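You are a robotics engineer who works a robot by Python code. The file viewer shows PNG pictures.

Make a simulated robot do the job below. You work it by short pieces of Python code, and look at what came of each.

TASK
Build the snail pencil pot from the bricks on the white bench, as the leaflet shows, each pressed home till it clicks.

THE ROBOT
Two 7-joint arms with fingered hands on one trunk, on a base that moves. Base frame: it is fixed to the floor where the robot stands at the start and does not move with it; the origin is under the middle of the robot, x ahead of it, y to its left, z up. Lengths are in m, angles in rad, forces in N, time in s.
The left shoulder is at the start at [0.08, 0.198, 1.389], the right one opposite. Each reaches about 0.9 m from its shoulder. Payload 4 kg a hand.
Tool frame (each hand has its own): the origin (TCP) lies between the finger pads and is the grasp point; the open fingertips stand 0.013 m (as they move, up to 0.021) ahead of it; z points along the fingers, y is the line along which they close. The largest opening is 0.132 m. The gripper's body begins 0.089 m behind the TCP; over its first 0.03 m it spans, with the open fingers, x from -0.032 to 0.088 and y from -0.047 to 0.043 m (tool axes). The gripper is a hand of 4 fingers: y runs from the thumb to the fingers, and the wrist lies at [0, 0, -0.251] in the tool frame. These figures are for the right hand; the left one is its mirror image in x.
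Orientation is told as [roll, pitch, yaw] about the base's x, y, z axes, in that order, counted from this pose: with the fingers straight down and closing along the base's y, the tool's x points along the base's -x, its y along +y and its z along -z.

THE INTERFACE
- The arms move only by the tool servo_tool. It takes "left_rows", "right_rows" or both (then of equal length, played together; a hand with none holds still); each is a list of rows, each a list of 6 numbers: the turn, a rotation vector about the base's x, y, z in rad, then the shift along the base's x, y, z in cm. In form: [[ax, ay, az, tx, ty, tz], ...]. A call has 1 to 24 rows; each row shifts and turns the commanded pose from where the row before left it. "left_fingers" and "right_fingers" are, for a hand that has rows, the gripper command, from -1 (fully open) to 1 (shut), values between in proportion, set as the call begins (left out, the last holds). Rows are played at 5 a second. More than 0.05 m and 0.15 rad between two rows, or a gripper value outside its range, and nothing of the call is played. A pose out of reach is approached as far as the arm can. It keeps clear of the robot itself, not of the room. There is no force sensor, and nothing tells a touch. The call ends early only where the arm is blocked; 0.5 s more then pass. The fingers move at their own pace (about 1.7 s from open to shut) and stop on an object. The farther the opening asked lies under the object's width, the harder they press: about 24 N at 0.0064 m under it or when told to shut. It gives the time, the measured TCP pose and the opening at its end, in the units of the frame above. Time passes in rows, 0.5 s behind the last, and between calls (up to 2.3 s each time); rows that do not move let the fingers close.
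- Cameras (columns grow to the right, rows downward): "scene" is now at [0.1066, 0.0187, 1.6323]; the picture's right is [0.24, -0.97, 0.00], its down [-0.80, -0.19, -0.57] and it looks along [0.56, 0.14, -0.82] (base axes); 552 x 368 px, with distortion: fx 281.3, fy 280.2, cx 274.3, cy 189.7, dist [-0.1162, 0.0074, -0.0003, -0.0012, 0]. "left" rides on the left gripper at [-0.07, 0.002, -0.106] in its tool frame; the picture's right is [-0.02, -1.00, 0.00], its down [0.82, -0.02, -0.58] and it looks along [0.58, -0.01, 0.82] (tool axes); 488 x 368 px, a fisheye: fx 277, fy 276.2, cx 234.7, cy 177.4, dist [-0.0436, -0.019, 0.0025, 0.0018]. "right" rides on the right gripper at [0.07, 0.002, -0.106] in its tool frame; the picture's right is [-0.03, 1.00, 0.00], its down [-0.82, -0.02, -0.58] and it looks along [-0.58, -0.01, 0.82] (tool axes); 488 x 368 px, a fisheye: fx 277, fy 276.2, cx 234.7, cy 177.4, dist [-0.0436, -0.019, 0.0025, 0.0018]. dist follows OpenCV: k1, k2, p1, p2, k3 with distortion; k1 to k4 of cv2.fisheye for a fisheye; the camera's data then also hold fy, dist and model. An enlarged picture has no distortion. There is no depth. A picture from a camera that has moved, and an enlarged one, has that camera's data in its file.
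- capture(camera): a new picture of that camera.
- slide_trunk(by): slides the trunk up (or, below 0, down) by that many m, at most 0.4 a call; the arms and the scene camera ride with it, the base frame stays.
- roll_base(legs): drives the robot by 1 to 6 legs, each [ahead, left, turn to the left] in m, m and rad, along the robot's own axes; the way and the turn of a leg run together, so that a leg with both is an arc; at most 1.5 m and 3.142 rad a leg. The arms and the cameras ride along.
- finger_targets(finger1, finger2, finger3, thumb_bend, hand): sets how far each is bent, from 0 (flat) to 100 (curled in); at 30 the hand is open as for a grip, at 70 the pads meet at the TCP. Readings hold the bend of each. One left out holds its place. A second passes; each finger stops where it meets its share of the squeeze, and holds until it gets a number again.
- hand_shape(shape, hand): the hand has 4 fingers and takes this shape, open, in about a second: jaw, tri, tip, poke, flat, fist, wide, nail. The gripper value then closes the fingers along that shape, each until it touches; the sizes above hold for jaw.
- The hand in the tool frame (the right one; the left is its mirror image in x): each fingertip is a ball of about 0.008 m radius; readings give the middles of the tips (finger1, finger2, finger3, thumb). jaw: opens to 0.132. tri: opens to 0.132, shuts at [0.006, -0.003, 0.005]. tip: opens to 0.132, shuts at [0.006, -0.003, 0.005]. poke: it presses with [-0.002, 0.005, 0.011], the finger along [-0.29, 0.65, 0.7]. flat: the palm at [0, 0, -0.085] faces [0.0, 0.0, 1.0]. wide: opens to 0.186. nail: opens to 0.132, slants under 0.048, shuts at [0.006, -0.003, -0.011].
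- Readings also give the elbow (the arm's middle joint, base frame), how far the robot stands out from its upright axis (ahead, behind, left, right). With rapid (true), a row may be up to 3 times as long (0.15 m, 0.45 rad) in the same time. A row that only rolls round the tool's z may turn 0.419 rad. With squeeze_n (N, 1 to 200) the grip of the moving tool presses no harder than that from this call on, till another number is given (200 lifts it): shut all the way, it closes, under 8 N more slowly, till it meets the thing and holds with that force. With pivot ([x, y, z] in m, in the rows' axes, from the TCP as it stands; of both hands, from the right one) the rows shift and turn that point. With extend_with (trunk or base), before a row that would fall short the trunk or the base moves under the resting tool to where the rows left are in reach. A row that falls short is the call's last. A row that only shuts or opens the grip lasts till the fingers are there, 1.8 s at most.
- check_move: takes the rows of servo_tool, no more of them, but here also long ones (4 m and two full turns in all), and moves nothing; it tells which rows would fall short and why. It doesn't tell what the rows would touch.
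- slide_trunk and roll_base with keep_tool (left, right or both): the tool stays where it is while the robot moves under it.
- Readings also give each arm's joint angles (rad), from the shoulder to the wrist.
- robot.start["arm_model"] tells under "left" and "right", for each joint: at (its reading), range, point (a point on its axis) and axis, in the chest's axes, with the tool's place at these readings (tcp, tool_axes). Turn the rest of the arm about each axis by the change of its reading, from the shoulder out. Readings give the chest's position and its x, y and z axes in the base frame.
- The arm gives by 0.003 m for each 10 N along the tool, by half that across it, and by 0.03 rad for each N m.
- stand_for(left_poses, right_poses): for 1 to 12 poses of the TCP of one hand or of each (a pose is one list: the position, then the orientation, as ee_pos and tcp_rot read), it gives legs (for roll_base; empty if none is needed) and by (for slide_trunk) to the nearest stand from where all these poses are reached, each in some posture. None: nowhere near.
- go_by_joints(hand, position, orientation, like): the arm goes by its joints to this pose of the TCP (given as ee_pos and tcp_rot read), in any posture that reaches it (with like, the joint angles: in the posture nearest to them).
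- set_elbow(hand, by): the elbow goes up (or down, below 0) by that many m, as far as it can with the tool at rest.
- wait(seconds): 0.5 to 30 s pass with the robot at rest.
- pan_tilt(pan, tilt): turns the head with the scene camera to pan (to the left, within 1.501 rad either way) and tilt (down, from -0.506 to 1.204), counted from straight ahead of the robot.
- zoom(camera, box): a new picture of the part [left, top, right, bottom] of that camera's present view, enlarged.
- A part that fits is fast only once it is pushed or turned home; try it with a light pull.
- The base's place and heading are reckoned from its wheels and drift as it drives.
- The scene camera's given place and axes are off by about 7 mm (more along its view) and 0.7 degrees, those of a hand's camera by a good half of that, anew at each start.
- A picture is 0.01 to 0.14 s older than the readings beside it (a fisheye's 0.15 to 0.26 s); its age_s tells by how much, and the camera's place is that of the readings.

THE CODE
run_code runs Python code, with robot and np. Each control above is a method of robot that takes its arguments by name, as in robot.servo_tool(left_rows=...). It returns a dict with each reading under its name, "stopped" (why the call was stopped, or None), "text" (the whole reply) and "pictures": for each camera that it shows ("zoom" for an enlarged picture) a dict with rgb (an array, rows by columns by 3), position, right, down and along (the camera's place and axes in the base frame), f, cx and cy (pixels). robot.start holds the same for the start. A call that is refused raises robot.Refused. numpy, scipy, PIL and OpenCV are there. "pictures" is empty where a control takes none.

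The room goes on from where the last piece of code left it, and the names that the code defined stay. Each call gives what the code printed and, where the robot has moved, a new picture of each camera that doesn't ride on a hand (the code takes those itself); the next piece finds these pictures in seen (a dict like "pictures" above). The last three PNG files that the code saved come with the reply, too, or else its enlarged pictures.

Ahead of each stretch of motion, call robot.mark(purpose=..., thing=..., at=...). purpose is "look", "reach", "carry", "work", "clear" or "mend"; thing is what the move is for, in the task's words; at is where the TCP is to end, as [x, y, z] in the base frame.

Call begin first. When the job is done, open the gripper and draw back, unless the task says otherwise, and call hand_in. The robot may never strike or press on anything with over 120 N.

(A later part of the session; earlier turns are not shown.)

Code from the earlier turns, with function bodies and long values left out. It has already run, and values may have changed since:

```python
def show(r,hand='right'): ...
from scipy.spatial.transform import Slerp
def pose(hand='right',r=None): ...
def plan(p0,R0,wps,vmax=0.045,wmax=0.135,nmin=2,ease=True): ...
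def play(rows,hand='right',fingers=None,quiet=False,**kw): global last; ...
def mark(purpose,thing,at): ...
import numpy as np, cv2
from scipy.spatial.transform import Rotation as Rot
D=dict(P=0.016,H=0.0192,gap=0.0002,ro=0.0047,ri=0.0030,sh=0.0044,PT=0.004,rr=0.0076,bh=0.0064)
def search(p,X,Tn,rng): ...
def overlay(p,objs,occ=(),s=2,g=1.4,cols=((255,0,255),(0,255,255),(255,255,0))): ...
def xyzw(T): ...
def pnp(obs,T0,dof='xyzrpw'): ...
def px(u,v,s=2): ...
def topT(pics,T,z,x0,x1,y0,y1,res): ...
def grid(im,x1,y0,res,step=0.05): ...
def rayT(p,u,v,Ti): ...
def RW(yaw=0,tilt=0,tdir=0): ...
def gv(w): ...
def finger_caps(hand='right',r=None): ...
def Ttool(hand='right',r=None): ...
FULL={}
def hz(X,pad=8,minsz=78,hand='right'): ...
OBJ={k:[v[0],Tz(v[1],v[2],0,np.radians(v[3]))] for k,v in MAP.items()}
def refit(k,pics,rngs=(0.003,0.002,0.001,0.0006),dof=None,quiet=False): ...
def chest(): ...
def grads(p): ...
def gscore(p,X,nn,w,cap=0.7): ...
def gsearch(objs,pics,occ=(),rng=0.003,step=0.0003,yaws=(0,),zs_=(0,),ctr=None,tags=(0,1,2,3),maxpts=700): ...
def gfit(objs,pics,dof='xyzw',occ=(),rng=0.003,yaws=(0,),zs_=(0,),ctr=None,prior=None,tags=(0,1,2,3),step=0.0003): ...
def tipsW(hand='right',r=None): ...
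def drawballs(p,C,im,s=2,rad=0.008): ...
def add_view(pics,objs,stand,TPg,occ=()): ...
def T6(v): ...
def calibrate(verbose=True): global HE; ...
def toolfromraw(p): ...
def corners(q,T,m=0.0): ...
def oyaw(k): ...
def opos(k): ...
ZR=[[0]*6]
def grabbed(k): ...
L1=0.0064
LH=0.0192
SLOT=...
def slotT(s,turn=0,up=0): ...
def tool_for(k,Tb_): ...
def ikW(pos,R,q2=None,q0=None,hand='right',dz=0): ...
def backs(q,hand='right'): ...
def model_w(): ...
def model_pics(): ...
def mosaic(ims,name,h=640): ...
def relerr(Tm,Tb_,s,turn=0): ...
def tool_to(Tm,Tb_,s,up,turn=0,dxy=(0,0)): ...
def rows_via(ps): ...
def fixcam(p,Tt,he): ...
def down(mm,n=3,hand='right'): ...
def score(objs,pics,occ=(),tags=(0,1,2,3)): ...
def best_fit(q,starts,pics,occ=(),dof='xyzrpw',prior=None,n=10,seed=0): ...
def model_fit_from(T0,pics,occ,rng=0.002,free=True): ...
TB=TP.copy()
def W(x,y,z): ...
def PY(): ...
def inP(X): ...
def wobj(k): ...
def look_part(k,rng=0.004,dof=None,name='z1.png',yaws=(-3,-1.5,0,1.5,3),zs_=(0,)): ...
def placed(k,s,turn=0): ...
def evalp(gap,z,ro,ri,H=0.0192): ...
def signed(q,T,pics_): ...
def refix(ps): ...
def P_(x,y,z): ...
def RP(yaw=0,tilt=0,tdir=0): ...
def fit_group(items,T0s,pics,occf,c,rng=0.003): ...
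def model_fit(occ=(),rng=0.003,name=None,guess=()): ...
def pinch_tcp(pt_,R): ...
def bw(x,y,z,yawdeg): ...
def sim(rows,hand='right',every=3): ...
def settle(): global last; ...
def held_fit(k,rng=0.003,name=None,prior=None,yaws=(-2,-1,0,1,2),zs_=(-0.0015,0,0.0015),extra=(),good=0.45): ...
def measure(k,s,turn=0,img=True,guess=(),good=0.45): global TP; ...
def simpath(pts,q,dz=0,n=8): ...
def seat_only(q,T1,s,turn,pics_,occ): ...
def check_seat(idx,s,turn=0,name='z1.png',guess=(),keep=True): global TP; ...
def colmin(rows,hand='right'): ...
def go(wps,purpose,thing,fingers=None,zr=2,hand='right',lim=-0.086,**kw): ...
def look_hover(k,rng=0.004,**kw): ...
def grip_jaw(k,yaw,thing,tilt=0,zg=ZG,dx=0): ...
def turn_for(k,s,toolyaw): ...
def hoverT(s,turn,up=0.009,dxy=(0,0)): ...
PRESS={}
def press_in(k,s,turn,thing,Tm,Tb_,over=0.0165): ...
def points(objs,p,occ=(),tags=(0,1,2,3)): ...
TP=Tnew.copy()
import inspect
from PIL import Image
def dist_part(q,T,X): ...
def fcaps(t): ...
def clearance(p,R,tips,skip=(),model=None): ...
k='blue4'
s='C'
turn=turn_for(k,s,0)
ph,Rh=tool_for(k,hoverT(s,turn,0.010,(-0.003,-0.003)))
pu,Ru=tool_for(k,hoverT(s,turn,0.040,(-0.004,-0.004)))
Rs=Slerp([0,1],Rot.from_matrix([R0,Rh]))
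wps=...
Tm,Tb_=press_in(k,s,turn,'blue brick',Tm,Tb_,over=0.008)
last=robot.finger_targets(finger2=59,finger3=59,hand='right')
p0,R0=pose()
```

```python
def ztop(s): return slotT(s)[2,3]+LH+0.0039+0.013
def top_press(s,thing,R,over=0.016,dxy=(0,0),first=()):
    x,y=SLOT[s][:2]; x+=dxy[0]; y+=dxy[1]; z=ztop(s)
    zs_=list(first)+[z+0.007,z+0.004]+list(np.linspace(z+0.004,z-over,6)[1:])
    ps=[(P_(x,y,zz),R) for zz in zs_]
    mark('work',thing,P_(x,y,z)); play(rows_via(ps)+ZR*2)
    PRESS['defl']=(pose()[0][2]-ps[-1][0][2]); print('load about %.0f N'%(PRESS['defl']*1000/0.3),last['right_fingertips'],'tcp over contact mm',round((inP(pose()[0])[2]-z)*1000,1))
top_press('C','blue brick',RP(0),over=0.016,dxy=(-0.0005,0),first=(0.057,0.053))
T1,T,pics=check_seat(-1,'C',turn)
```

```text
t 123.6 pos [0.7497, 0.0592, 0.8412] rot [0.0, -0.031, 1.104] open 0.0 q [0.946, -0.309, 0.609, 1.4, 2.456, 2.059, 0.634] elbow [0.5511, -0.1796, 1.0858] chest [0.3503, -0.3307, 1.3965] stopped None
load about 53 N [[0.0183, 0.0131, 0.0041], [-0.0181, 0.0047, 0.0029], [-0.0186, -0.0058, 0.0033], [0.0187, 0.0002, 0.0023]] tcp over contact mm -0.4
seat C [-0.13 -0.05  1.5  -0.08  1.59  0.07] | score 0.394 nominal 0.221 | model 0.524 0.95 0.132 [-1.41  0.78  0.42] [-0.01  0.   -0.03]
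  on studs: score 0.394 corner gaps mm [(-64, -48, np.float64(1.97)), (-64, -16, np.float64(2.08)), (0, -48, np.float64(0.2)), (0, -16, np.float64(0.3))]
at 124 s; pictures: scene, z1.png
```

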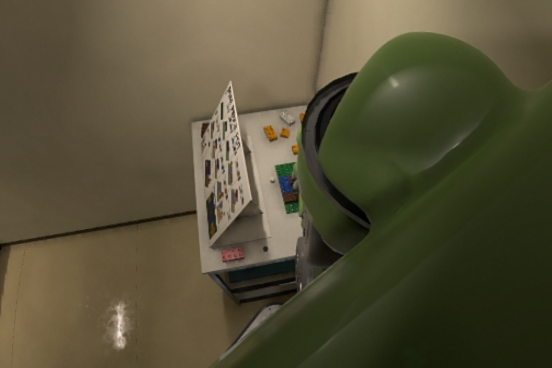

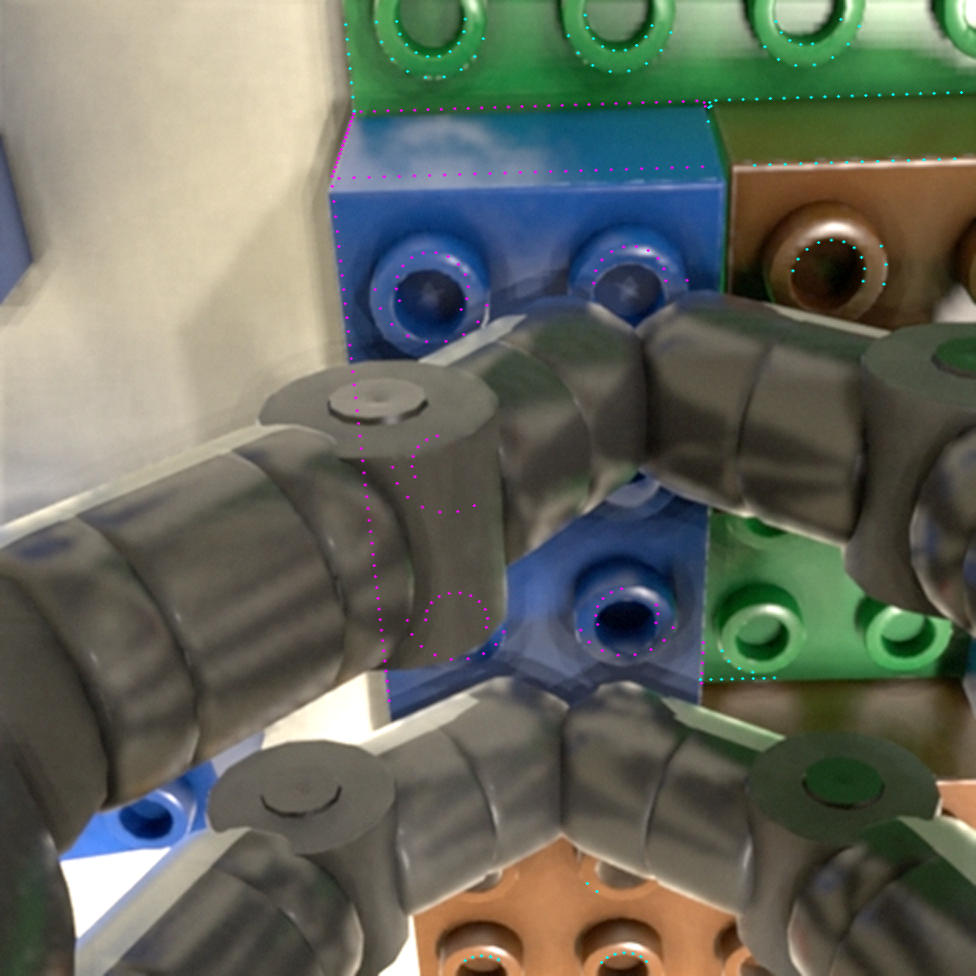

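```python
def rock(axis_plate,ang,mm,n=3):
    a=TP[:3,:3]@np.array(axis_plate,float)*ang/n
    return [[*map(float,a.round(5)),0,0,-mm/10/n]]*n
mark('work','blue brick',P_(-0.032,-0.032,ztop('C')))
z0=pose()[0][2]; play(rock([0,1,0],-0.035,3.5)+ZR*2); PRESS['defl']+=0.0035-(z0-pose()[0][2]); print('load',PRESS['defl']*1000/0.3,last['right_fingertips'])
T1,T,pics=check_seat(-1,'C',turn)
```

```text
t 125.1 pos [0.7496, 0.0594, 0.8411] rot [0.002, -0.059, 1.109] open 0.0 q [0.951, -0.323, 0.597, 1.424, 2.489, 2.018, 0.651] elbow [0.5483, -0.1855, 1.0825] chest [0.3494, -0.3312, 1.3966] stopped None
load 64.0732400130789 [[0.0176, 0.0117, 0.004], [-0.0179, 0.0037, 0.0027], [-0.0186, -0.0058, 0.0033], [0.0184, 0.0008, 0.0029]]
seat C [-0.03 -0.17  0.43 -0.11  0.38 -0.09] | score 0.350 nominal 0.306 | model 0.527 0.93 0.126 [ 0.38 -0.42  1.88] [-0.05 -0.08  0.22]
  on studs: score 0.350 corner gaps mm [(-64, -48, np.float64(0.44)), (-64, -16, np.float64(0.65)), (0, -48, np.float64(-0.02)), (0, -16, np.float64(0.2))]
at 125 s; pictures: scene, z1.png
```

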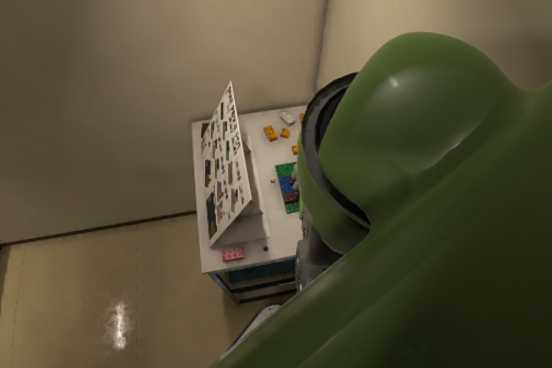

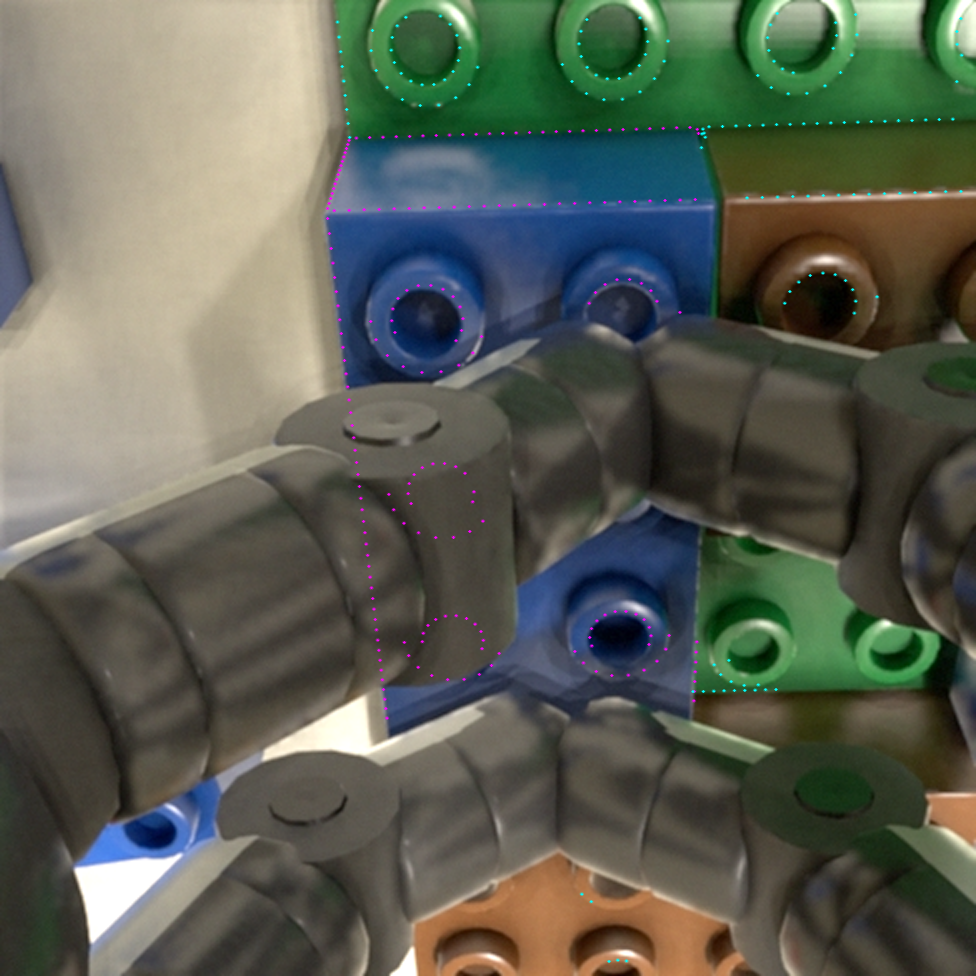

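```python
z0=pose()[0][2]; play(rock([0,1,0],-0.025,2.0,2)+ZR*2); PRESS['defl']+=0.002-(z0-pose()[0][2]); print('load',PRESS['defl']*1000/0.3,last['right_fingertips'])
T1,T,pics=check_seat(-1,'C',turn)
```

```text
t 126.0 pos [0.7497, 0.0591, 0.8407] rot [0.006, -0.079, 1.108] open 0.0 q [0.96, -0.332, 0.59, 1.438, 2.512, 1.995, 0.654] elbow [0.5457, -0.1861, 1.0806] chest [0.3489, -0.3311, 1.3966] stopped None
load 69.40657334641236 [[0.0182, 0.0113, 0.0024], [-0.0179, 0.0037, 0.0027], [-0.0186, -0.0058, 0.0033], [0.0184, 0.0008, 0.0029]]
seat C [-0.06  0.05  0.37  0.18 -0.02  0.1 ] | score 0.370 nominal 0.360 | model 0.541 0.95 0.124 [ 0.19 -0.27  1.79] [ 0.05 -0.17 -0.12]
  on studs: score 0.372 corner gaps mm [(-64, -48, np.float64(0.17)), (-64, -16, np.float64(0.32)), (0, -48, np.float64(0.2)), (0, -16, np.float64(0.34))]
at 126 s; pictures: scene, z1.png
```

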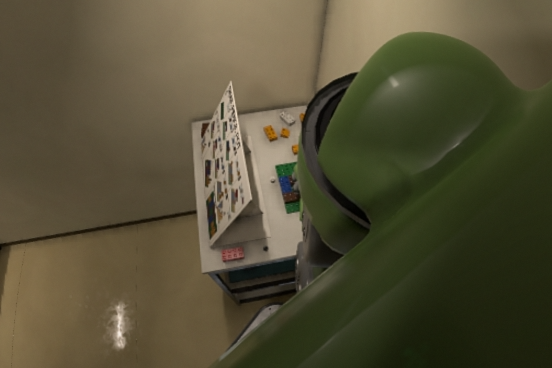

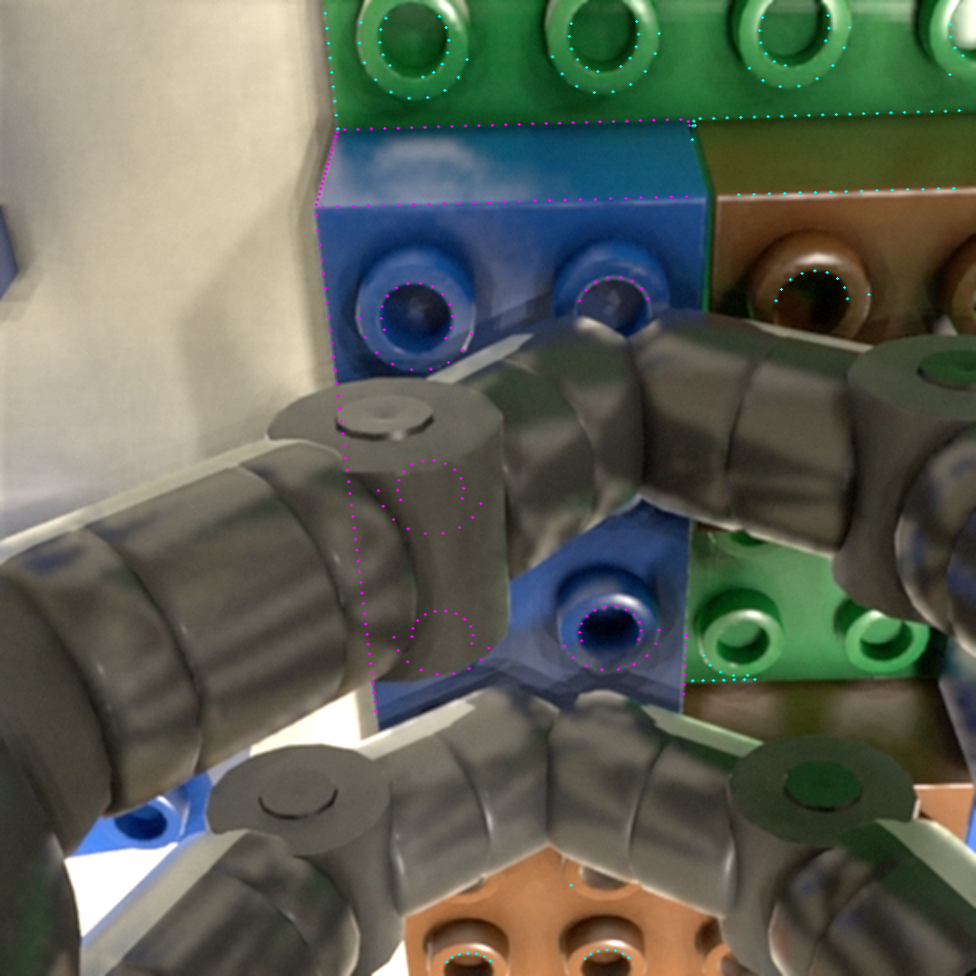

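```python
q=OBJ['slope'][0]; print(q.studs,q.a,q.b,q.h)
print(inP(P_(0,0,0)),np.degrees(xyzw(np.linalg.inv(TB)@TP)[3]))
```

```text
[[ 0.008  -0.008   0.0231]
 [ 0.008   0.008   0.0231]] 0.01575 0.01575 0.0192
[ 0.0991 -0.013  -0.0002] 0.05383117394368015
at 126 s; pictures: none, as the robot has not moved
```

```python
def tryk(p,R,dz=0,q0=None):
    q,e1,e2=ikW(p,R,q0=q0,dz=dz); return 'q',q.round(2).tolist(),'err %.4f %.3f'%(e1,e2),'col %.3f'%backs(q)[2]
def chain(p,R,dz=0,q0=None,n=14,p0=None,R0=None):
    if p0 is None: p0,R0=pose()
    q=np.array(last['right_joint angles']) if q0 is None else q0; S=Slerp([0,1],Rot.from_matrix([R0,R]))
    for t in np.linspace(0,1,n)[1:]: q,e1,e2=ikW(p0+(p-p0)*t,S(t).as_matrix(),q0=q,dz=dz*t)
    return q,e1,e2
o=opos('slope'); yw=oyaw('slope')
sh=np.array([-0.266,0.037]); bear=np.arctan2(o[1]-sh[1],o[0]-sh[0])
for dz in (0,-0.05,-0.1):
  for tilt in (0,5,10):
    R=RW(yw,np.radians(tilt),bear); pt=W(o[0]+0.0045*np.cos(yw),o[1]+0.0045*np.sin(yw),0.0155); p=pt-R@np.array([-0.018,0,0.005])
    q,e1,e2=chain(p,R,dz); print(dz,tilt,q.round(2),round(e1,4),round(e2,3))
for dz in (0,0.03,-0.05,-0.1):
    R=RP(0); p=P_(-0.0755,0,L1+0.0155)-R@np.array([-0.018,0,0.005]); q,e1,e2=chain(p,R,dz); print('place',dz,q.round(2),round(e1,4),round(e2,3),round(backs(q)[2],3))
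```

```text
0 0 [ 0.84  1.06 -0.21  0.33  2.77  1.33 -0.08] 0.0284 0.054
0 5 [ 0.84  1.05 -0.21  0.33  2.8   1.24 -0.05] 0.0156 0.028
0 10 [ 0.85  1.03 -0.21  0.33  2.84  1.14 -0.02] 0.003 0.005
-0.05 0 [ 0.84  1.13 -0.21  0.33  2.72  1.46 -0.13] 0.0123 0.025
-0.05 5 [ 0.84  1.   -0.07  0.36  2.74  1.43 -0.12] 0.0 0.0
-0.05 10 [ 0.85  0.71  0.17  0.55  2.71  1.5  -0.15] 0.0 0.0
-0.1 0 [ 0.84  1.1  -0.07  0.34  2.65  1.64 -0.2 ] 0.0 0.0
-0.1 5 [ 0.84  0.77  0.23  0.52  2.61  1.73 -0.24] 0.0 0.0
-0.1 10 [ 0.85  0.61  0.34  0.66  2.62  1.72 -0.24] 0.0 0.0
place 0 [ 0.89 -0.49  0.6   1.54  2.46  2.04  0.69] 0.0 0.0 -0.06
place 0.03 [ 0.89 -0.45  0.53  1.49  2.52  1.92  0.76] 0.0 0.0 -0.056
place -0.05 [ 0.89 -0.56  0.74  1.6   2.34  2.24  0.57] 0.0 0.0 -0.066
place -0.1 [ 0.89 -0.63  0.92  1.62  2.2   2.45  0.43] 0.0 0.0 -0.072
at 126 s; pictures: none, as the robot has not moved
```

```python
am=robot.start['arm_model']['right']; print([j['range'] for j in (am['joints'] if 'joints' in am else am) if isinstance(j,dict) and 'range' in j] if True else '')
def rep(name,p,R,dzs=(0,-0.04,-0.07,-0.1)):
    out=[]
    for dz in dzs:
        q,e1,e2=chain(p,R,dz); out.append('%s j6 %.2f j4 %.2f col %.3f'%('ok ' if e1<0.001 else 'E%.3f'%e1,q[5],q[3],backs(q)[2]))
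    print('%-10s'%name,' | '.join(out))
for k_,yw_ in [('slope',65),('orange1',11),('white1',108),('white1',-72),('o22',3),('red1',-4)]:
    o=opos(k_)
    for z in (0.0215,0.06): rep(k_+str(z),W(o[0],o[1],z),RW(np.radians(yw_)))
for s_,yw_,dx in [('tail',0,-0.0135),('neck',0,0),('F',90,0),('E',0,0),('H',90,0),('G',0,0),('A2',90,0),('C2',0,-0.004)]:
    T=slotT(s_)
    for up in (0.0215,0.06): rep(s_+str(up),P_(T[0,3]+dx,T[1,3],T[2,3]+up),RP(np.radians(yw_)))
```

```text
[]
slope0.0215 E0.031 j6 1.33 j4 0.33 col 0.090 | E0.017 j6 1.43 j4 0.33 col 0.093 | E0.009 j6 1.51 j4 0.33 col 0.095 | E0.001 j6 1.59 j4 0.33 col 0.097
slope0.06  E0.018 j6 1.43 j4 0.33 col 0.093 | E0.007 j6 1.53 j4 0.33 col 0.095 | ok  j6 1.65 j4 0.34 col 0.093 | ok  j6 1.84 j4 0.41 col 0.084
orange10.0215 E0.034 j6 1.33 j4 0.33 col 0.100 | E0.021 j6 1.43 j4 0.33 col 0.103 | E0.012 j6 1.50 j4 0.33 col 0.105 | E0.005 j6 1.58 j4 0.33 col 0.107
orange10.06 E0.021 j6 1.42 j4 0.33 col 0.103 | E0.010 j6 1.52 j4 0.33 col 0.106 | E0.003 j6 1.60 j4 0.33 col 0.108 | ok  j6 1.81 j4 0.41 col 0.099
white10.0215 E0.022 j6 1.34 j4 0.33 col 0.074 | E0.008 j6 1.45 j4 0.33 col 0.076 | ok  j6 1.55 j4 0.33 col 0.076 | ok  j6 1.75 j4 0.39 col 0.065
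white10.06 E0.009 j6 1.44 j4 0.33 col 0.076 | ok  j6 1.63 j4 0.34 col 0.071 | ok  j6 1.79 j4 0.40 col 0.063 | ok  j6 1.92 j4 0.43 col 0.059
white10.0215 E0.022 j6 1.34 j4 0.33 col 0.074 | E0.008 j6 1.45 j4 0.33 col 0.076 | ok  j6 1.56 j4 0.35 col 0.076 | ok  j6 1.81 j4 0.53 col 0.066
white10.06 E0.009 j6 1.44 j4 0.33 col 0.076 | ok  j6 1.66 j4 0.43 col 0.072 | ok  j6 1.85 j4 0.56 col 0.065 | ok  j6 2.00 j4 0.62 col 0.062
o220.0215  ok  j6 1.68 j4 0.65 col 0.047 | ok  j6 1.87 j4 0.75 col 0.039 | ok  j6 2.00 j4 0.80 col 0.035 | ok  j6 2.12 j4 0.83 col 0.032
o220.06    ok  j6 1.86 j4 0.75 col 0.039 | ok  j6 2.03 j4 0.81 col 0.034 | ok  j6 2.15 j4 0.84 col 0.031 | ok  j6 2.27 j4 0.84 col 0.029
red10.0215 ok  j6 1.83 j4 0.87 col 0.016 | ok  j6 2.00 j4 0.94 col 0.011 | ok  j6 2.12 j4 0.97 col 0.009 | ok  j6 2.24 j4 0.99 col 0.007
red10.06   ok  j6 1.99 j4 0.94 col 0.012 | ok  j6 2.16 j4 0.98 col 0.008 | ok  j6 2.27 j4 0.99 col 0.006 | ok  j6 2.39 j4 0.98 col 0.005
tail0.0215 ok  j6 2.04 j4 1.54 col -0.060 | ok  j6 2.20 j4 1.60 col -0.065 | ok  j6 2.33 j4 1.62 col -0.069 | ok  j6 2.46 j4 1.62 col -0.073
tail0.06   ok  j6 2.20 j4 1.60 col -0.065 | ok  j6 2.37 j4 1.62 col -0.070 | ok  j6 2.49 j4 1.61 col -0.074 | ok  j6 2.61 j4 1.58 col -0.079
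neck0.0215 ok  j6 1.95 j4 1.06 col -0.000 | ok  j6 2.12 j4 1.11 col -0.006 | ok  j6 2.24 j4 1.13 col -0.009 | ok  j6 2.36 j4 1.14 col -0.012
neck0.06   ok  j6 2.11 j4 1.11 col -0.005 | ok  j6 2.27 j4 1.14 col -0.010 | ok  j6 2.39 j4 1.13 col -0.012 | ok  j6 2.51 j4 1.11 col -0.015
F0.0215    ok  j6 2.04 j4 1.14 col -0.033 | ok  j6 2.19 j4 1.16 col -0.040 | ok  j6 2.29 j4 1.15 col -0.044 | ok  j6 2.39 j4 1.12 col -0.048
F0.06      ok  j6 2.18 j4 1.16 col -0.039 | ok  j6 2.32 j4 1.14 col -0.045 | ok  j6 2.42 j4 1.11 col -0.049 | ok  j6 2.50 j4 1.05 col -0.053
E0.0215    ok  j6 2.13 j4 1.41 col -0.048 | ok  j6 2.29 j4 1.44 col -0.053 | ok  j6 2.42 j4 1.45 col -0.057 | ok  j6 2.54 j4 1.43 col -0.062
E0.06      ok  j6 2.29 j4 1.44 col -0.053 | ok  j6 2.45 j4 1.44 col -0.059 | ok  j6 2.58 j4 1.41 col -0.064 | ok  j6 2.69 j4 1.36 col -0.069
H0.0215    ok  j6 2.07 j4 1.31 col -0.053 | ok  j6 2.21 j4 1.33 col -0.059 | ok  j6 2.31 j4 1.32 col -0.063 | ok  j6 2.41 j4 1.29 col -0.067
H0.06      ok  j6 2.20 j4 1.33 col -0.058 | ok  j6 2.34 j4 1.32 col -0.064 | ok  j6 2.43 j4 1.28 col -0.069 | ok  j6 2.52 j4 1.23 col -0.073
G0.0215    ok  j6 2.10 j4 1.27 col -0.027 | ok  j6 2.26 j4 1.30 col -0.031 | ok  j6 2.38 j4 1.31 col -0.035 | ok  j6 2.50 j4 1.29 col -0.038
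G0.06      ok  j6 2.25 j4 1.30 col -0.031 | ok  j6 2.42 j4 1.30 col -0.036 | ok  j6 2.54 j4 1.27 col -0.039 | ok  j6 2.64 j4 1.22 col -0.043
A20.0215   ok  j6 2.14 j4 1.35 col -0.063 | ok  j6 2.28 j4 1.35 col -0.069 | ok  j6 2.38 j4 1.33 col -0.074 | ok  j6 2.47 j4 1.30 col -0.079
A20.06     ok  j6 2.28 j4 1.35 col -0.069 | ok  j6 2.41 j4 1.33 col -0.076 | ok  j6 2.50 j4 1.28 col -0.081 | ok  j6 2.57 j4 1.22 col -0.086
C20.0215   ok  j6 2.19 j4 1.39 col -0.041 | ok  j6 2.36 j4 1.41 col -0.045 | ok  j6 2.48 j4 1.40 col -0.049 | ok  j6 2.60 j4 1.36 col -0.053
C20.06     ok  j6 2.35 j4 1.41 col -0.045 | ok  j6 2.52 j4 1.39 col -0.050 | ok  j6 2.63 j4 1.34 col -0.054 | ok  j6 2.72 j4 1.27 col -0.059
at 126 s; pictures: none, as the robot has not moved
```

```python
def tips_for(w): y=w/2+0.008; return [[0.018,y,0.005],[-0.018,y,0.005],[-0.018,-y,0.005],[0.018,-y,0.005]]
k='slope'; o=opos(k); yw=oyaw(k); bear=np.arctan2(o[1]-sh[1],o[0]-sh[0])
FAR=np.array([-0.018,0,0.005])
Rg=RW(yw,np.radians(2),bear); pt=W(o[0]+0.0045*np.cos(yw),o[1]+0.0045*np.sin(yw),0.0150); pg=pt-Rg@FAR
print(clearance(pg,Rg,tips_for(0.044),skip=(k,)))
print(clearance(P_(-0.0755,0,L1+0.015)-RP(0)@FAR,RP(0),tips_for(0.039),skip=(k,)))
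q_,e1,e2=chain(pg,Rg,-0.105); print(q_.round(2),e1,e2)
# commanded pose now
pm,Rm_=pose(); Rc_=Rot.from_rotvec(TP[:3,:3]@np.array([0,-0.06,0])).as_matrix()@RP(0); pc=P_(-0.0325,-0.032,ztop('C')-0.0215)
print((pm-pc)*1000)
def go2(start,wps,purpose,thing,fingers=None,zr=2,lim=-0.086,pre=(),**kw):
    """like go, from a commanded pose that differs from the measured one (after a press)"""
    rows=plan(*start,wps,**kw)
    pm,Rm_=pose(); chk=[[*map(float,Rot.from_matrix(start[1]@Rm_.T).as_rotvec()),*map(float,(start[0]-pm)*100)]]+rows
    m,ee,q=colmin(chk); t=robot.check_move(right_rows=rows[:24])['text'].split('\n')[0]
    print('rows',len(rows),'col %.3f'%m,'ikerr %.4f'%ee,t[:300])
    if m<lim or 'every row' not in t: print('NOT PLAYED',q.round(2)); return False
    mark(purpose,thing,wps[-1][0]); play(rows+ZR*zr,'right',fingers); return not last['stopped']
mark('clear','blue brick',P_(-0.032,-0.032,0.055))
play(rock([0,1,0],0.06,-21.5,3)+down(-9,1),quiet=True); show(last); print(inP(pose()[0]))
p0,R0=pose(); ph=pg+[0,0,0.034+0.105]
if go([(p0*0.8+ph*0.2+[0,0,0.015],Slerp([0,1],Rot.from_matrix([R0,Rg]))(0.2).as_matrix()),(ph,Rg)],'reach','tail slope',fingers=gv(0.044),zr=0):
    last=robot.slide_trunk(by=-0.105); show(last); print(inP(pose()[0]),inP(pg))
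```

```text
[('f1', 'o22', np.float64(12.7)), ('f2', 'orange1', np.float64(9.4)), ('f3', 'white2', np.float64(4.6)), ('th', 'white2', np.float64(14.6))]
[('f1', 'M0', np.float64(13.7)), ('f2', 'M2', np.float64(2.7)), ('f3', 'M4', np.float64(2.7)), ('th', 'M0', np.float64(13.7))]
[ 0.84  0.9   0.13  0.43  2.61  1.73 -0.24] 6.4328162946856e-06 1.225182891266712e-05
[-1.9477  1.9352 20.822 ]
t 127.3 pos [0.752, 0.0562, 0.8518] rot [-0.007, -0.008, 1.109] open 0.0 q [0.942, -0.326, 0.651, 1.408, 2.4, 2.14, 0.585] elbow [0.5531, -0.1789, 1.0898] chest [0.3546, -0.3278, 1.3962] stopped None
[ 0.0659 -0.0458  0.0527]
rows 10 col -0.038 ikerr 0.0000 every row is in reach
t 130.3 pos [0.8677, 0.2884, 0.9577] rot [-0.026, -0.006, 2.243] open 0.0437 q [0.841, 0.766, 0.337, 0.513, 2.512, 1.937, -0.335] elbow [0.6896, 0.0277, 1.2317] chest [0.356, -0.3257, 1.3957] stopped None
t 132.2 pos [0.8681, 0.2875, 0.8541] rot [-0.026, -0.006, 2.243] open 0.0437 q [0.84, 0.768, 0.337, 0.511, 2.513, 1.936, -0.332] elbow [0.6893, 0.0296, 1.1312] chest [0.3565, -0.3261, 1.2923] stopped None
[ 0.3247 -0.0474  0.055 ] [ 0.325  -0.0471  0.0198]
at 132 s; pictures: scene
```

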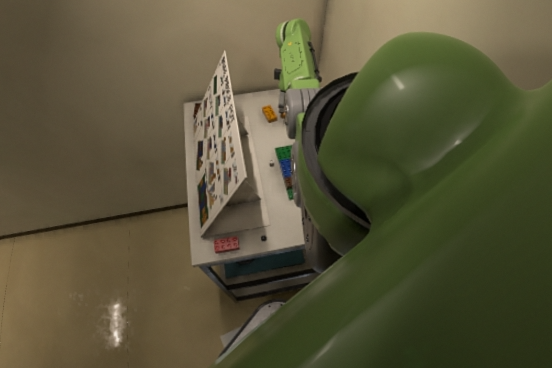

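```python
p=look_hover('slope',name='z1.png')
Image.fromarray(FULL[('right',last['time'])]['rgb']).resize((976,736)).save('r.png')
for k_ in ['white2','orange1','white1','orange2']:
    try: look_part(k_,name=None,zs_=(-.001,0,.001),dof='xyzw')
    except Exception as e: print(k_,e)
```

```text
slope s 0.468 inl 0.97 moved [-0.86 -0.09  0.78  0.    0.    0.11] [ 0.3304 -0.0342  0.0008 64.9204]
  free [ 0.33 -0.41  0.43 -0.7  -0.63 -0.05]
white2 s 0.53 inl 0.93 moved [-1.61  1.67  0.42  0.    0.    3.47] [ 0.4032 -0.0572  0.0004 29.4671]
  free [-0.04  0.04 -0.01  0.13  0.12  0.07]
orange1 s 0.579 inl 0.94 moved [-1.17  0.24  0.05  0.    0.   -0.24] [ 0.3402  0.0217  0.0001 10.8173]
  free [-0.08  0.11 -0.11  0.03  0.07  0.  ]
white1 s 0.631 inl 0.96 moved [-0.74 -0.04  1.16  0.    0.    0.02] [  0.2997  -0.1148   0.0012 108.3142]
  free [-0.06 -0.13 -0.01 -0.43  0.24  0.01]
orange2 s 0.525 inl 0.94 moved [-1.68 -1.08 -0.07  0.    0.   -0.14] [ 0.3789 -0.1254 -0.0001 -5.4173]
  free [ 0.13 -0.03 -0.06 -0.15 -0.33  0.01]
at 132 s; pictures: z1.png, r.png
```

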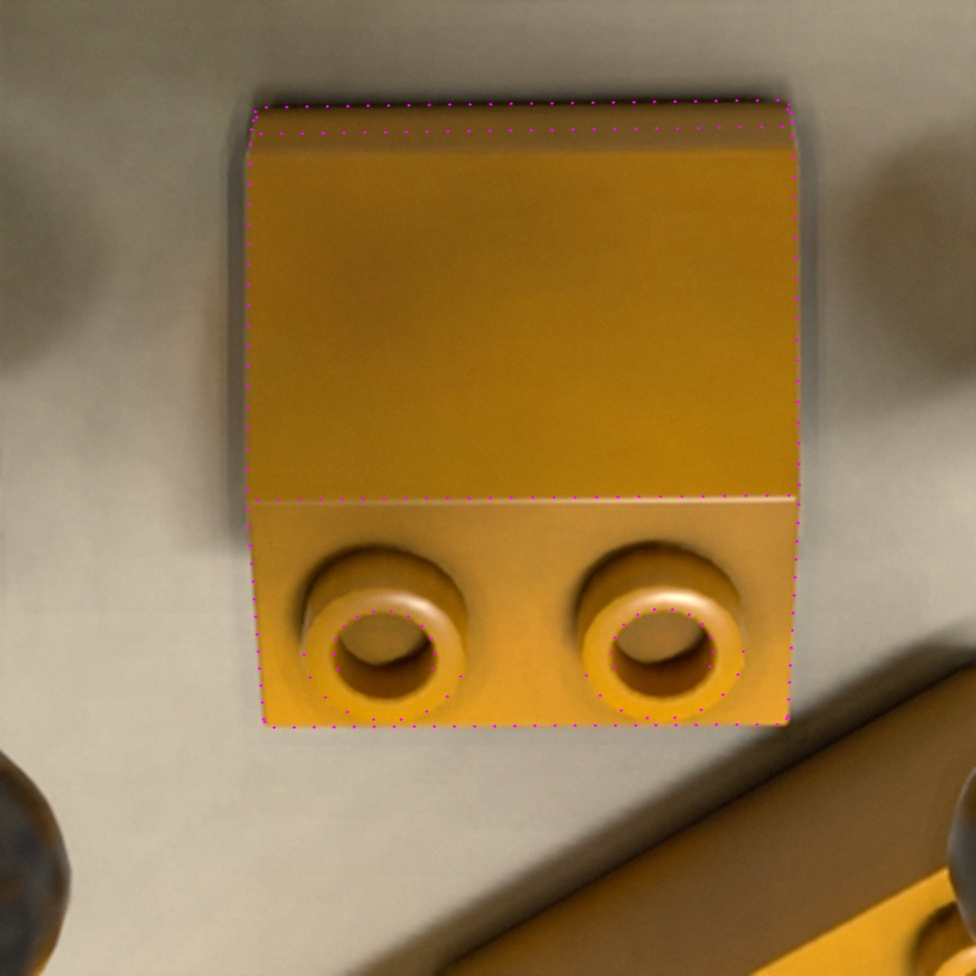

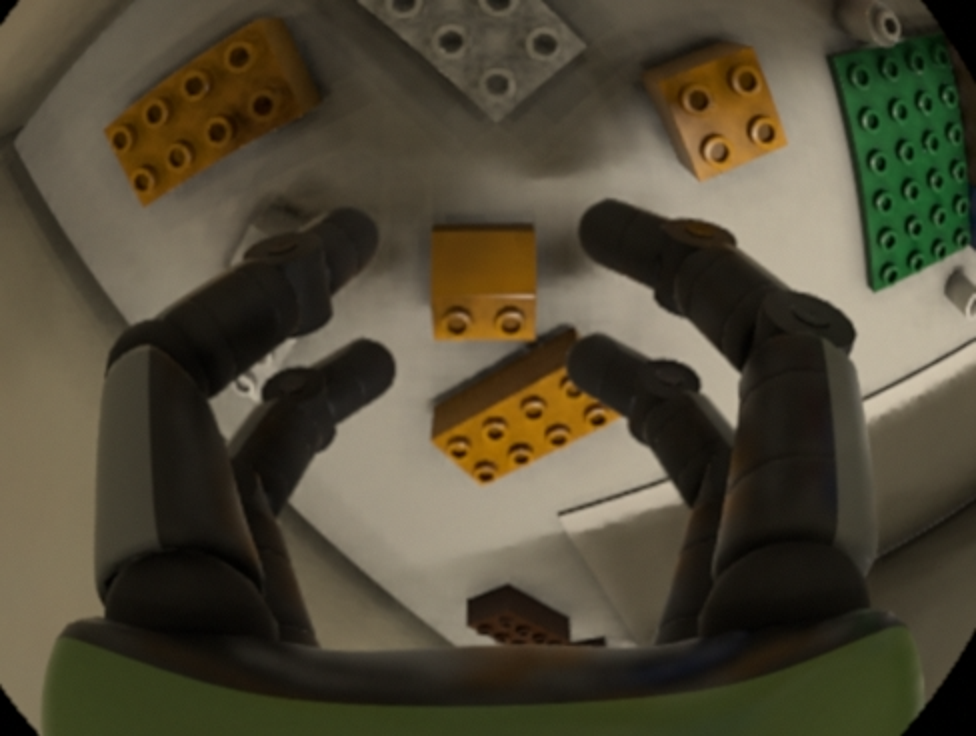

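```python
import subprocess
print(subprocess.run('grep -n "slope" lib*.py | cut -c1-400',shell=True,capture_output=True,text=True).stdout)
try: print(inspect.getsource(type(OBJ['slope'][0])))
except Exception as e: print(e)
q=OBJ['slope'][0]; m=(q.X[:,0]<-0.0155); print(np.unique(q.X[m,2].round(4)),np.unique(q.tag))
```

```text
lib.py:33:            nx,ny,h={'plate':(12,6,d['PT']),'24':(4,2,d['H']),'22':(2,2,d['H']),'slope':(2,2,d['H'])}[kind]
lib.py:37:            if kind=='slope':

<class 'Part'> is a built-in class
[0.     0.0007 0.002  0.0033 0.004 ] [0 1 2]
at 132 s; pictures: none, as the robot has not moved
```

```python
PartC=type(OBJ['slope'][0]); T=wobj('slope')[1]; res=[]
for hl in (0.006,0.0064,0.0068,0.0072,0.0076):
    q2=PartC('slope',dict(D,hl=hl)); res.append((score([(q2,T)],[p],[]),hl,q2))
print([(round(a,3),b) for a,b,c in res]); OBJ['slope'][0]=max(res,key=lambda x:x[0])[2]
p=look_hover('slope',rng=0.002,name='z1.png')
o=opos(k); yw=oyaw(k); Rg=RW(yw,np.radians(2),bear); pt=W(o[0]+0.004*np.cos(yw),o[1]+0.004*np.sin(yw),o[2]+0.0150); pg=pt-Rg@FAR
print(clearance(pg,Rg,tips_for(0.044),skip=(k,)))
if go([(pg+[0,0,0.014],Rg),(pg,Rg)],'reach','tail slope',zr=0,vmax=0.016):
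    play(ZR,fingers=gv(0.020),quiet=True); print('opening',last['right_opening'],last['right_fingertips']); settle(); grabbed(k); held_fit(k,name='z2.png')
    Image.fromarray(FULL[('right',last['time'])]['rgb']).resize((976,736)).save('r.png')
```

```text
[(0.487, 0.006), (0.493, 0.0064), (0.501, 0.0068), (0.499, 0.0072), (0.491, 0.0076)]
slope s 0.516 inl 0.98 moved [-0.2   0.33 -0.74  0.    0.   -0.1 ] [ 0.3306 -0.0339  0.     64.8236]
  free [ 0.01  0.04  0.04  0.2   0.   -0.06]
[('f1', 'o22', np.float64(12.4)), ('f2', 'orange1', np.float64(10.0)), ('f3', 'white2', np.float64(5.1)), ('th', 'white2', np.float64(15.8))]
rows 4 col 0.068 ikerr 0.0000 every row is in reach
t 133.4 pos [0.8672, 0.2888, 0.8172] rot [-0.031, -0.006, 2.244] open 0.0437 q [0.838, 0.81, 0.222, 0.489, 2.58, 1.794, -0.264] elbow [0.6908, 0.0294, 1.119] chest [0.3566, -0.3259, 1.2923] stopped None
opening 0.0209 [[0.0179, 0.0174, 0.0057], [-0.0178, 0.0218, 0.0059], [-0.0177, -0.0232, 0.0054], [0.0177, -0.0186, 0.0043]]
held slope s 0.467 inl 0.99 rms 0.098 | in tool mm [-13.44   0.46  19.01] tilt 0.78
at 135 s; pictures: scene, z1.png, z2.png, r.png
```

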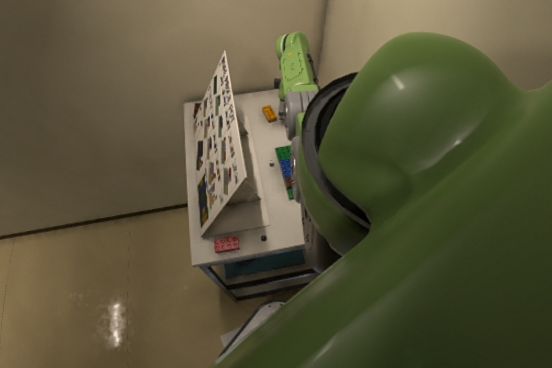

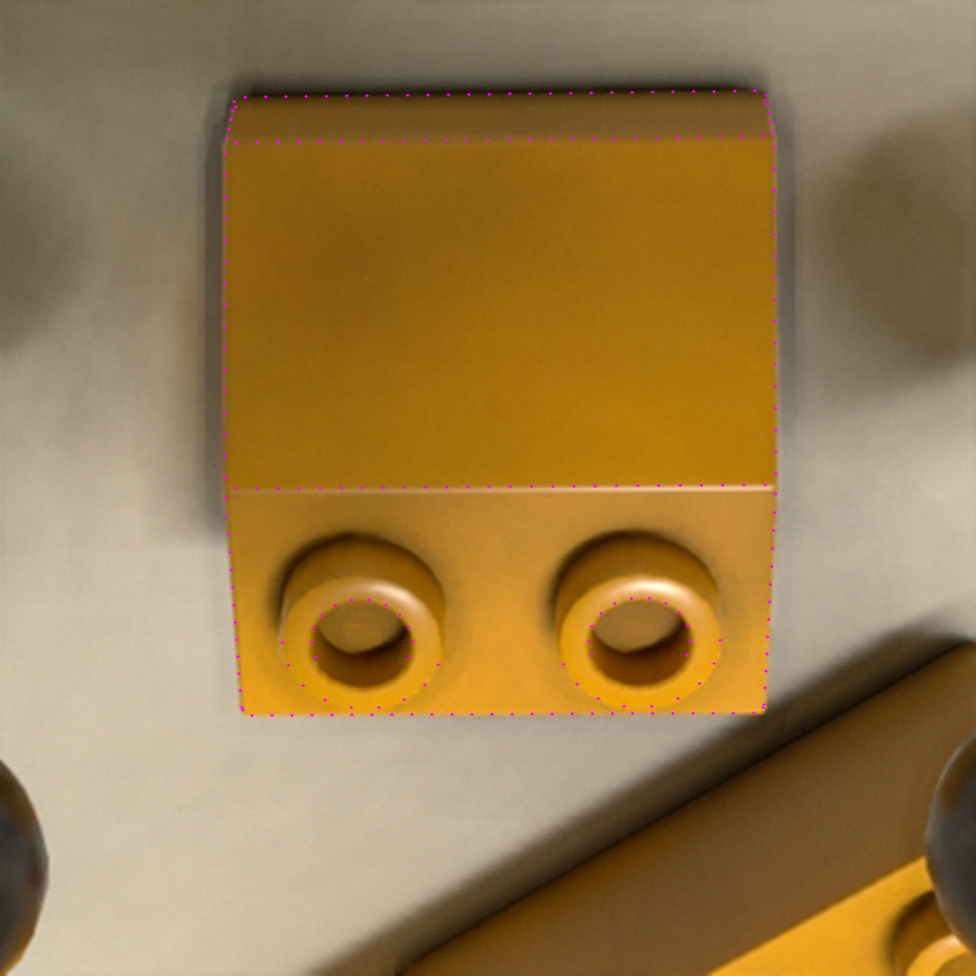

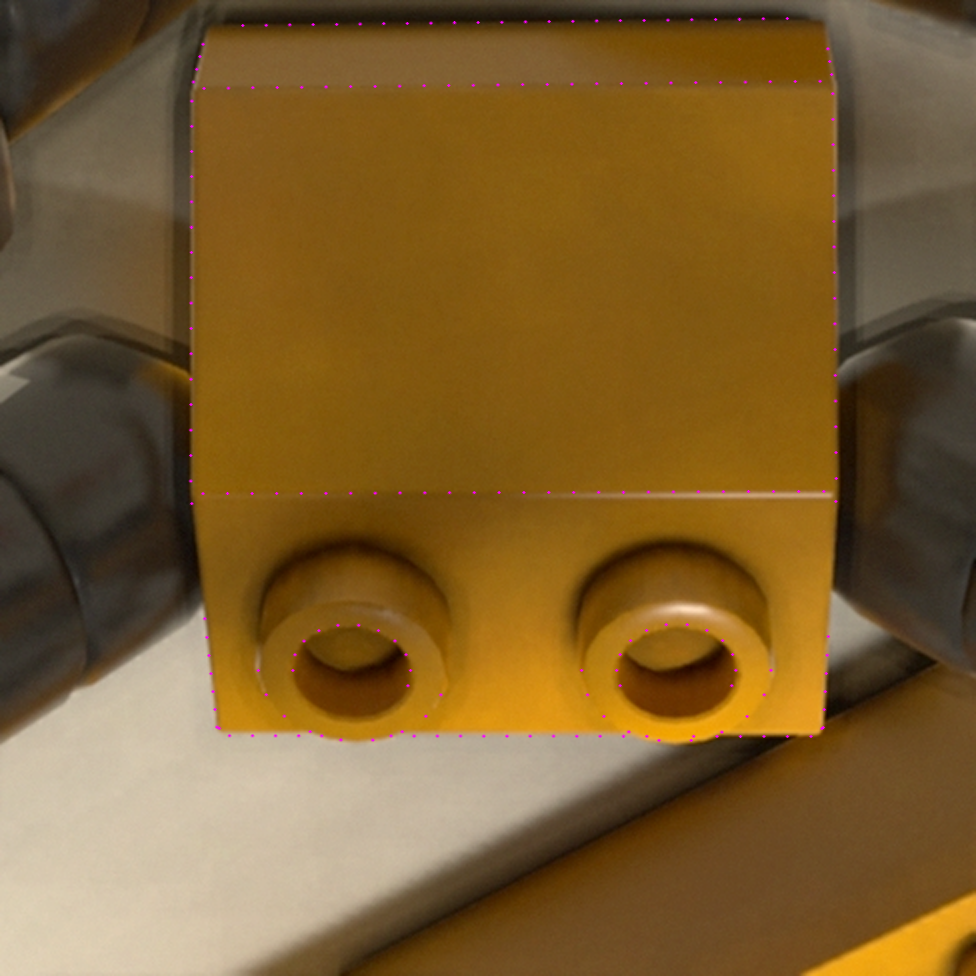

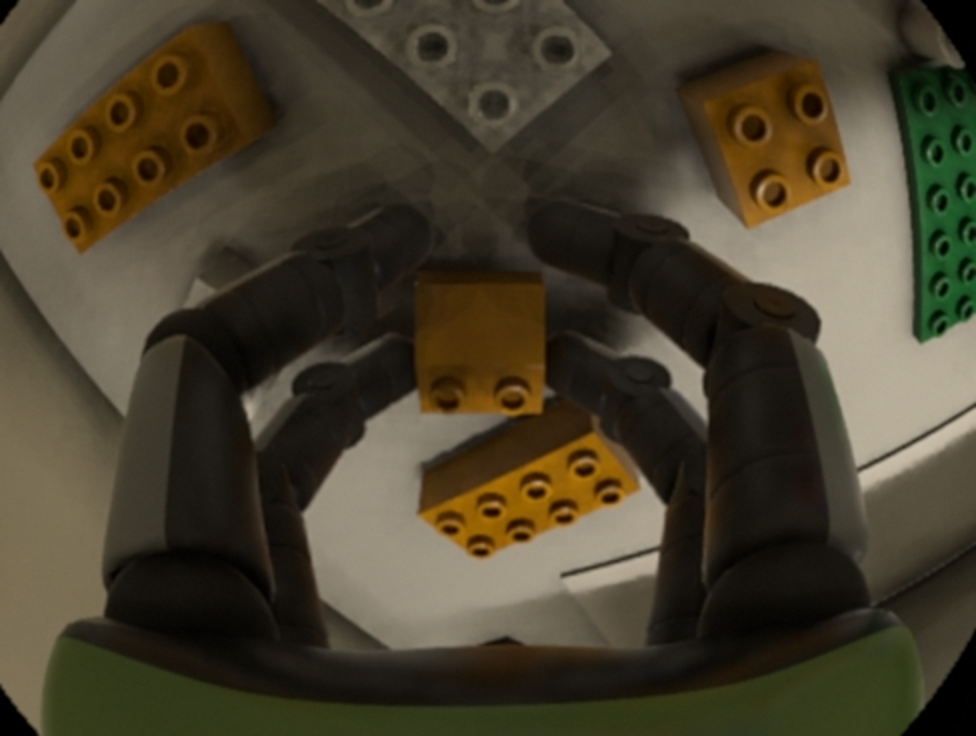

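```python
def carry(k,s,turn,thing,dxy=(0,0),up=0.010,clear=0.040,lift=0.022,vmax=0.04,mid=0.0,**kw):
    p0,R0=pose(); ph,Rh=tool_for(k,hoverT(s,turn,up,dxy)); pu,Ru=tool_for(k,hoverT(s,turn,clear,(dxy[0]*1.3,dxy[1]*1.3)))
    Rs=Slerp([0,1],Rot.from_matrix([R0,Rh])); zt=max(pu[2],p0[2]+0.04)+mid
    def at(f,z): p=p0*(1-f)+pu*f; p[2]=z; return p
    wps=[(p0+[0,0,lift],R0),(at(0.12,max(p0[2]+0.04,zt-0.012)),Rs(0.12).as_matrix()),(at(0.45,zt+0.005),Rs(0.48).as_matrix()),(at(0.85,zt+0.003),Rs(0.88).as_matrix()),(pu-[0,0,0.003],Ru),(ph,Rh)]
    print([inP(w[0]).round(3).tolist() for w in wps])
    if go(wps,'carry',thing,vmax=vmax,**kw):
        out=measure(k,s,turn); return out
s='tail'; turn=0
Tm,Tb_,pics=carry(k,s,turn,'tail slope',dxy=(-0.005,0),clear=0.038)
```

```text
[[0.325, -0.045, 0.042], [0.286, -0.041, 0.06], [0.178, -0.031, 0.068], [0.048, -0.018, 0.066], [-0.001, -0.013, 0.06], [0.001, -0.013, 0.035]]
rows 13 col -0.081 ikerr 0.0000 every row is in reach
t 139.7 pos [0.6947, 0.0136, 0.8321] rot [-0.041, -0.002, 1.095] open 0.0213 q [0.848, -0.649, 0.892, 1.7, 2.105, 2.512, 0.424] elbow [0.5165, -0.2261, 1.0053] chest [0.3559, -0.3282, 1.2941] stopped None
held slope s 0.573 inl 1.0 rms 0.097 | in tool mm [-13.24   0.49  18.18] tilt 1.11
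model s 0.558 n 1390 inl 0.92 rms 0.138 moved [ 0.57 -3.97 -0.42] [ 0.2  -0.03  1.01]
off slot (plate axes) mm,deg [-3.97  4.83  9.11 -1.27 -0.28 -1.8 ]
at 140 s; pictures: scene, z1.png, z2.png
```

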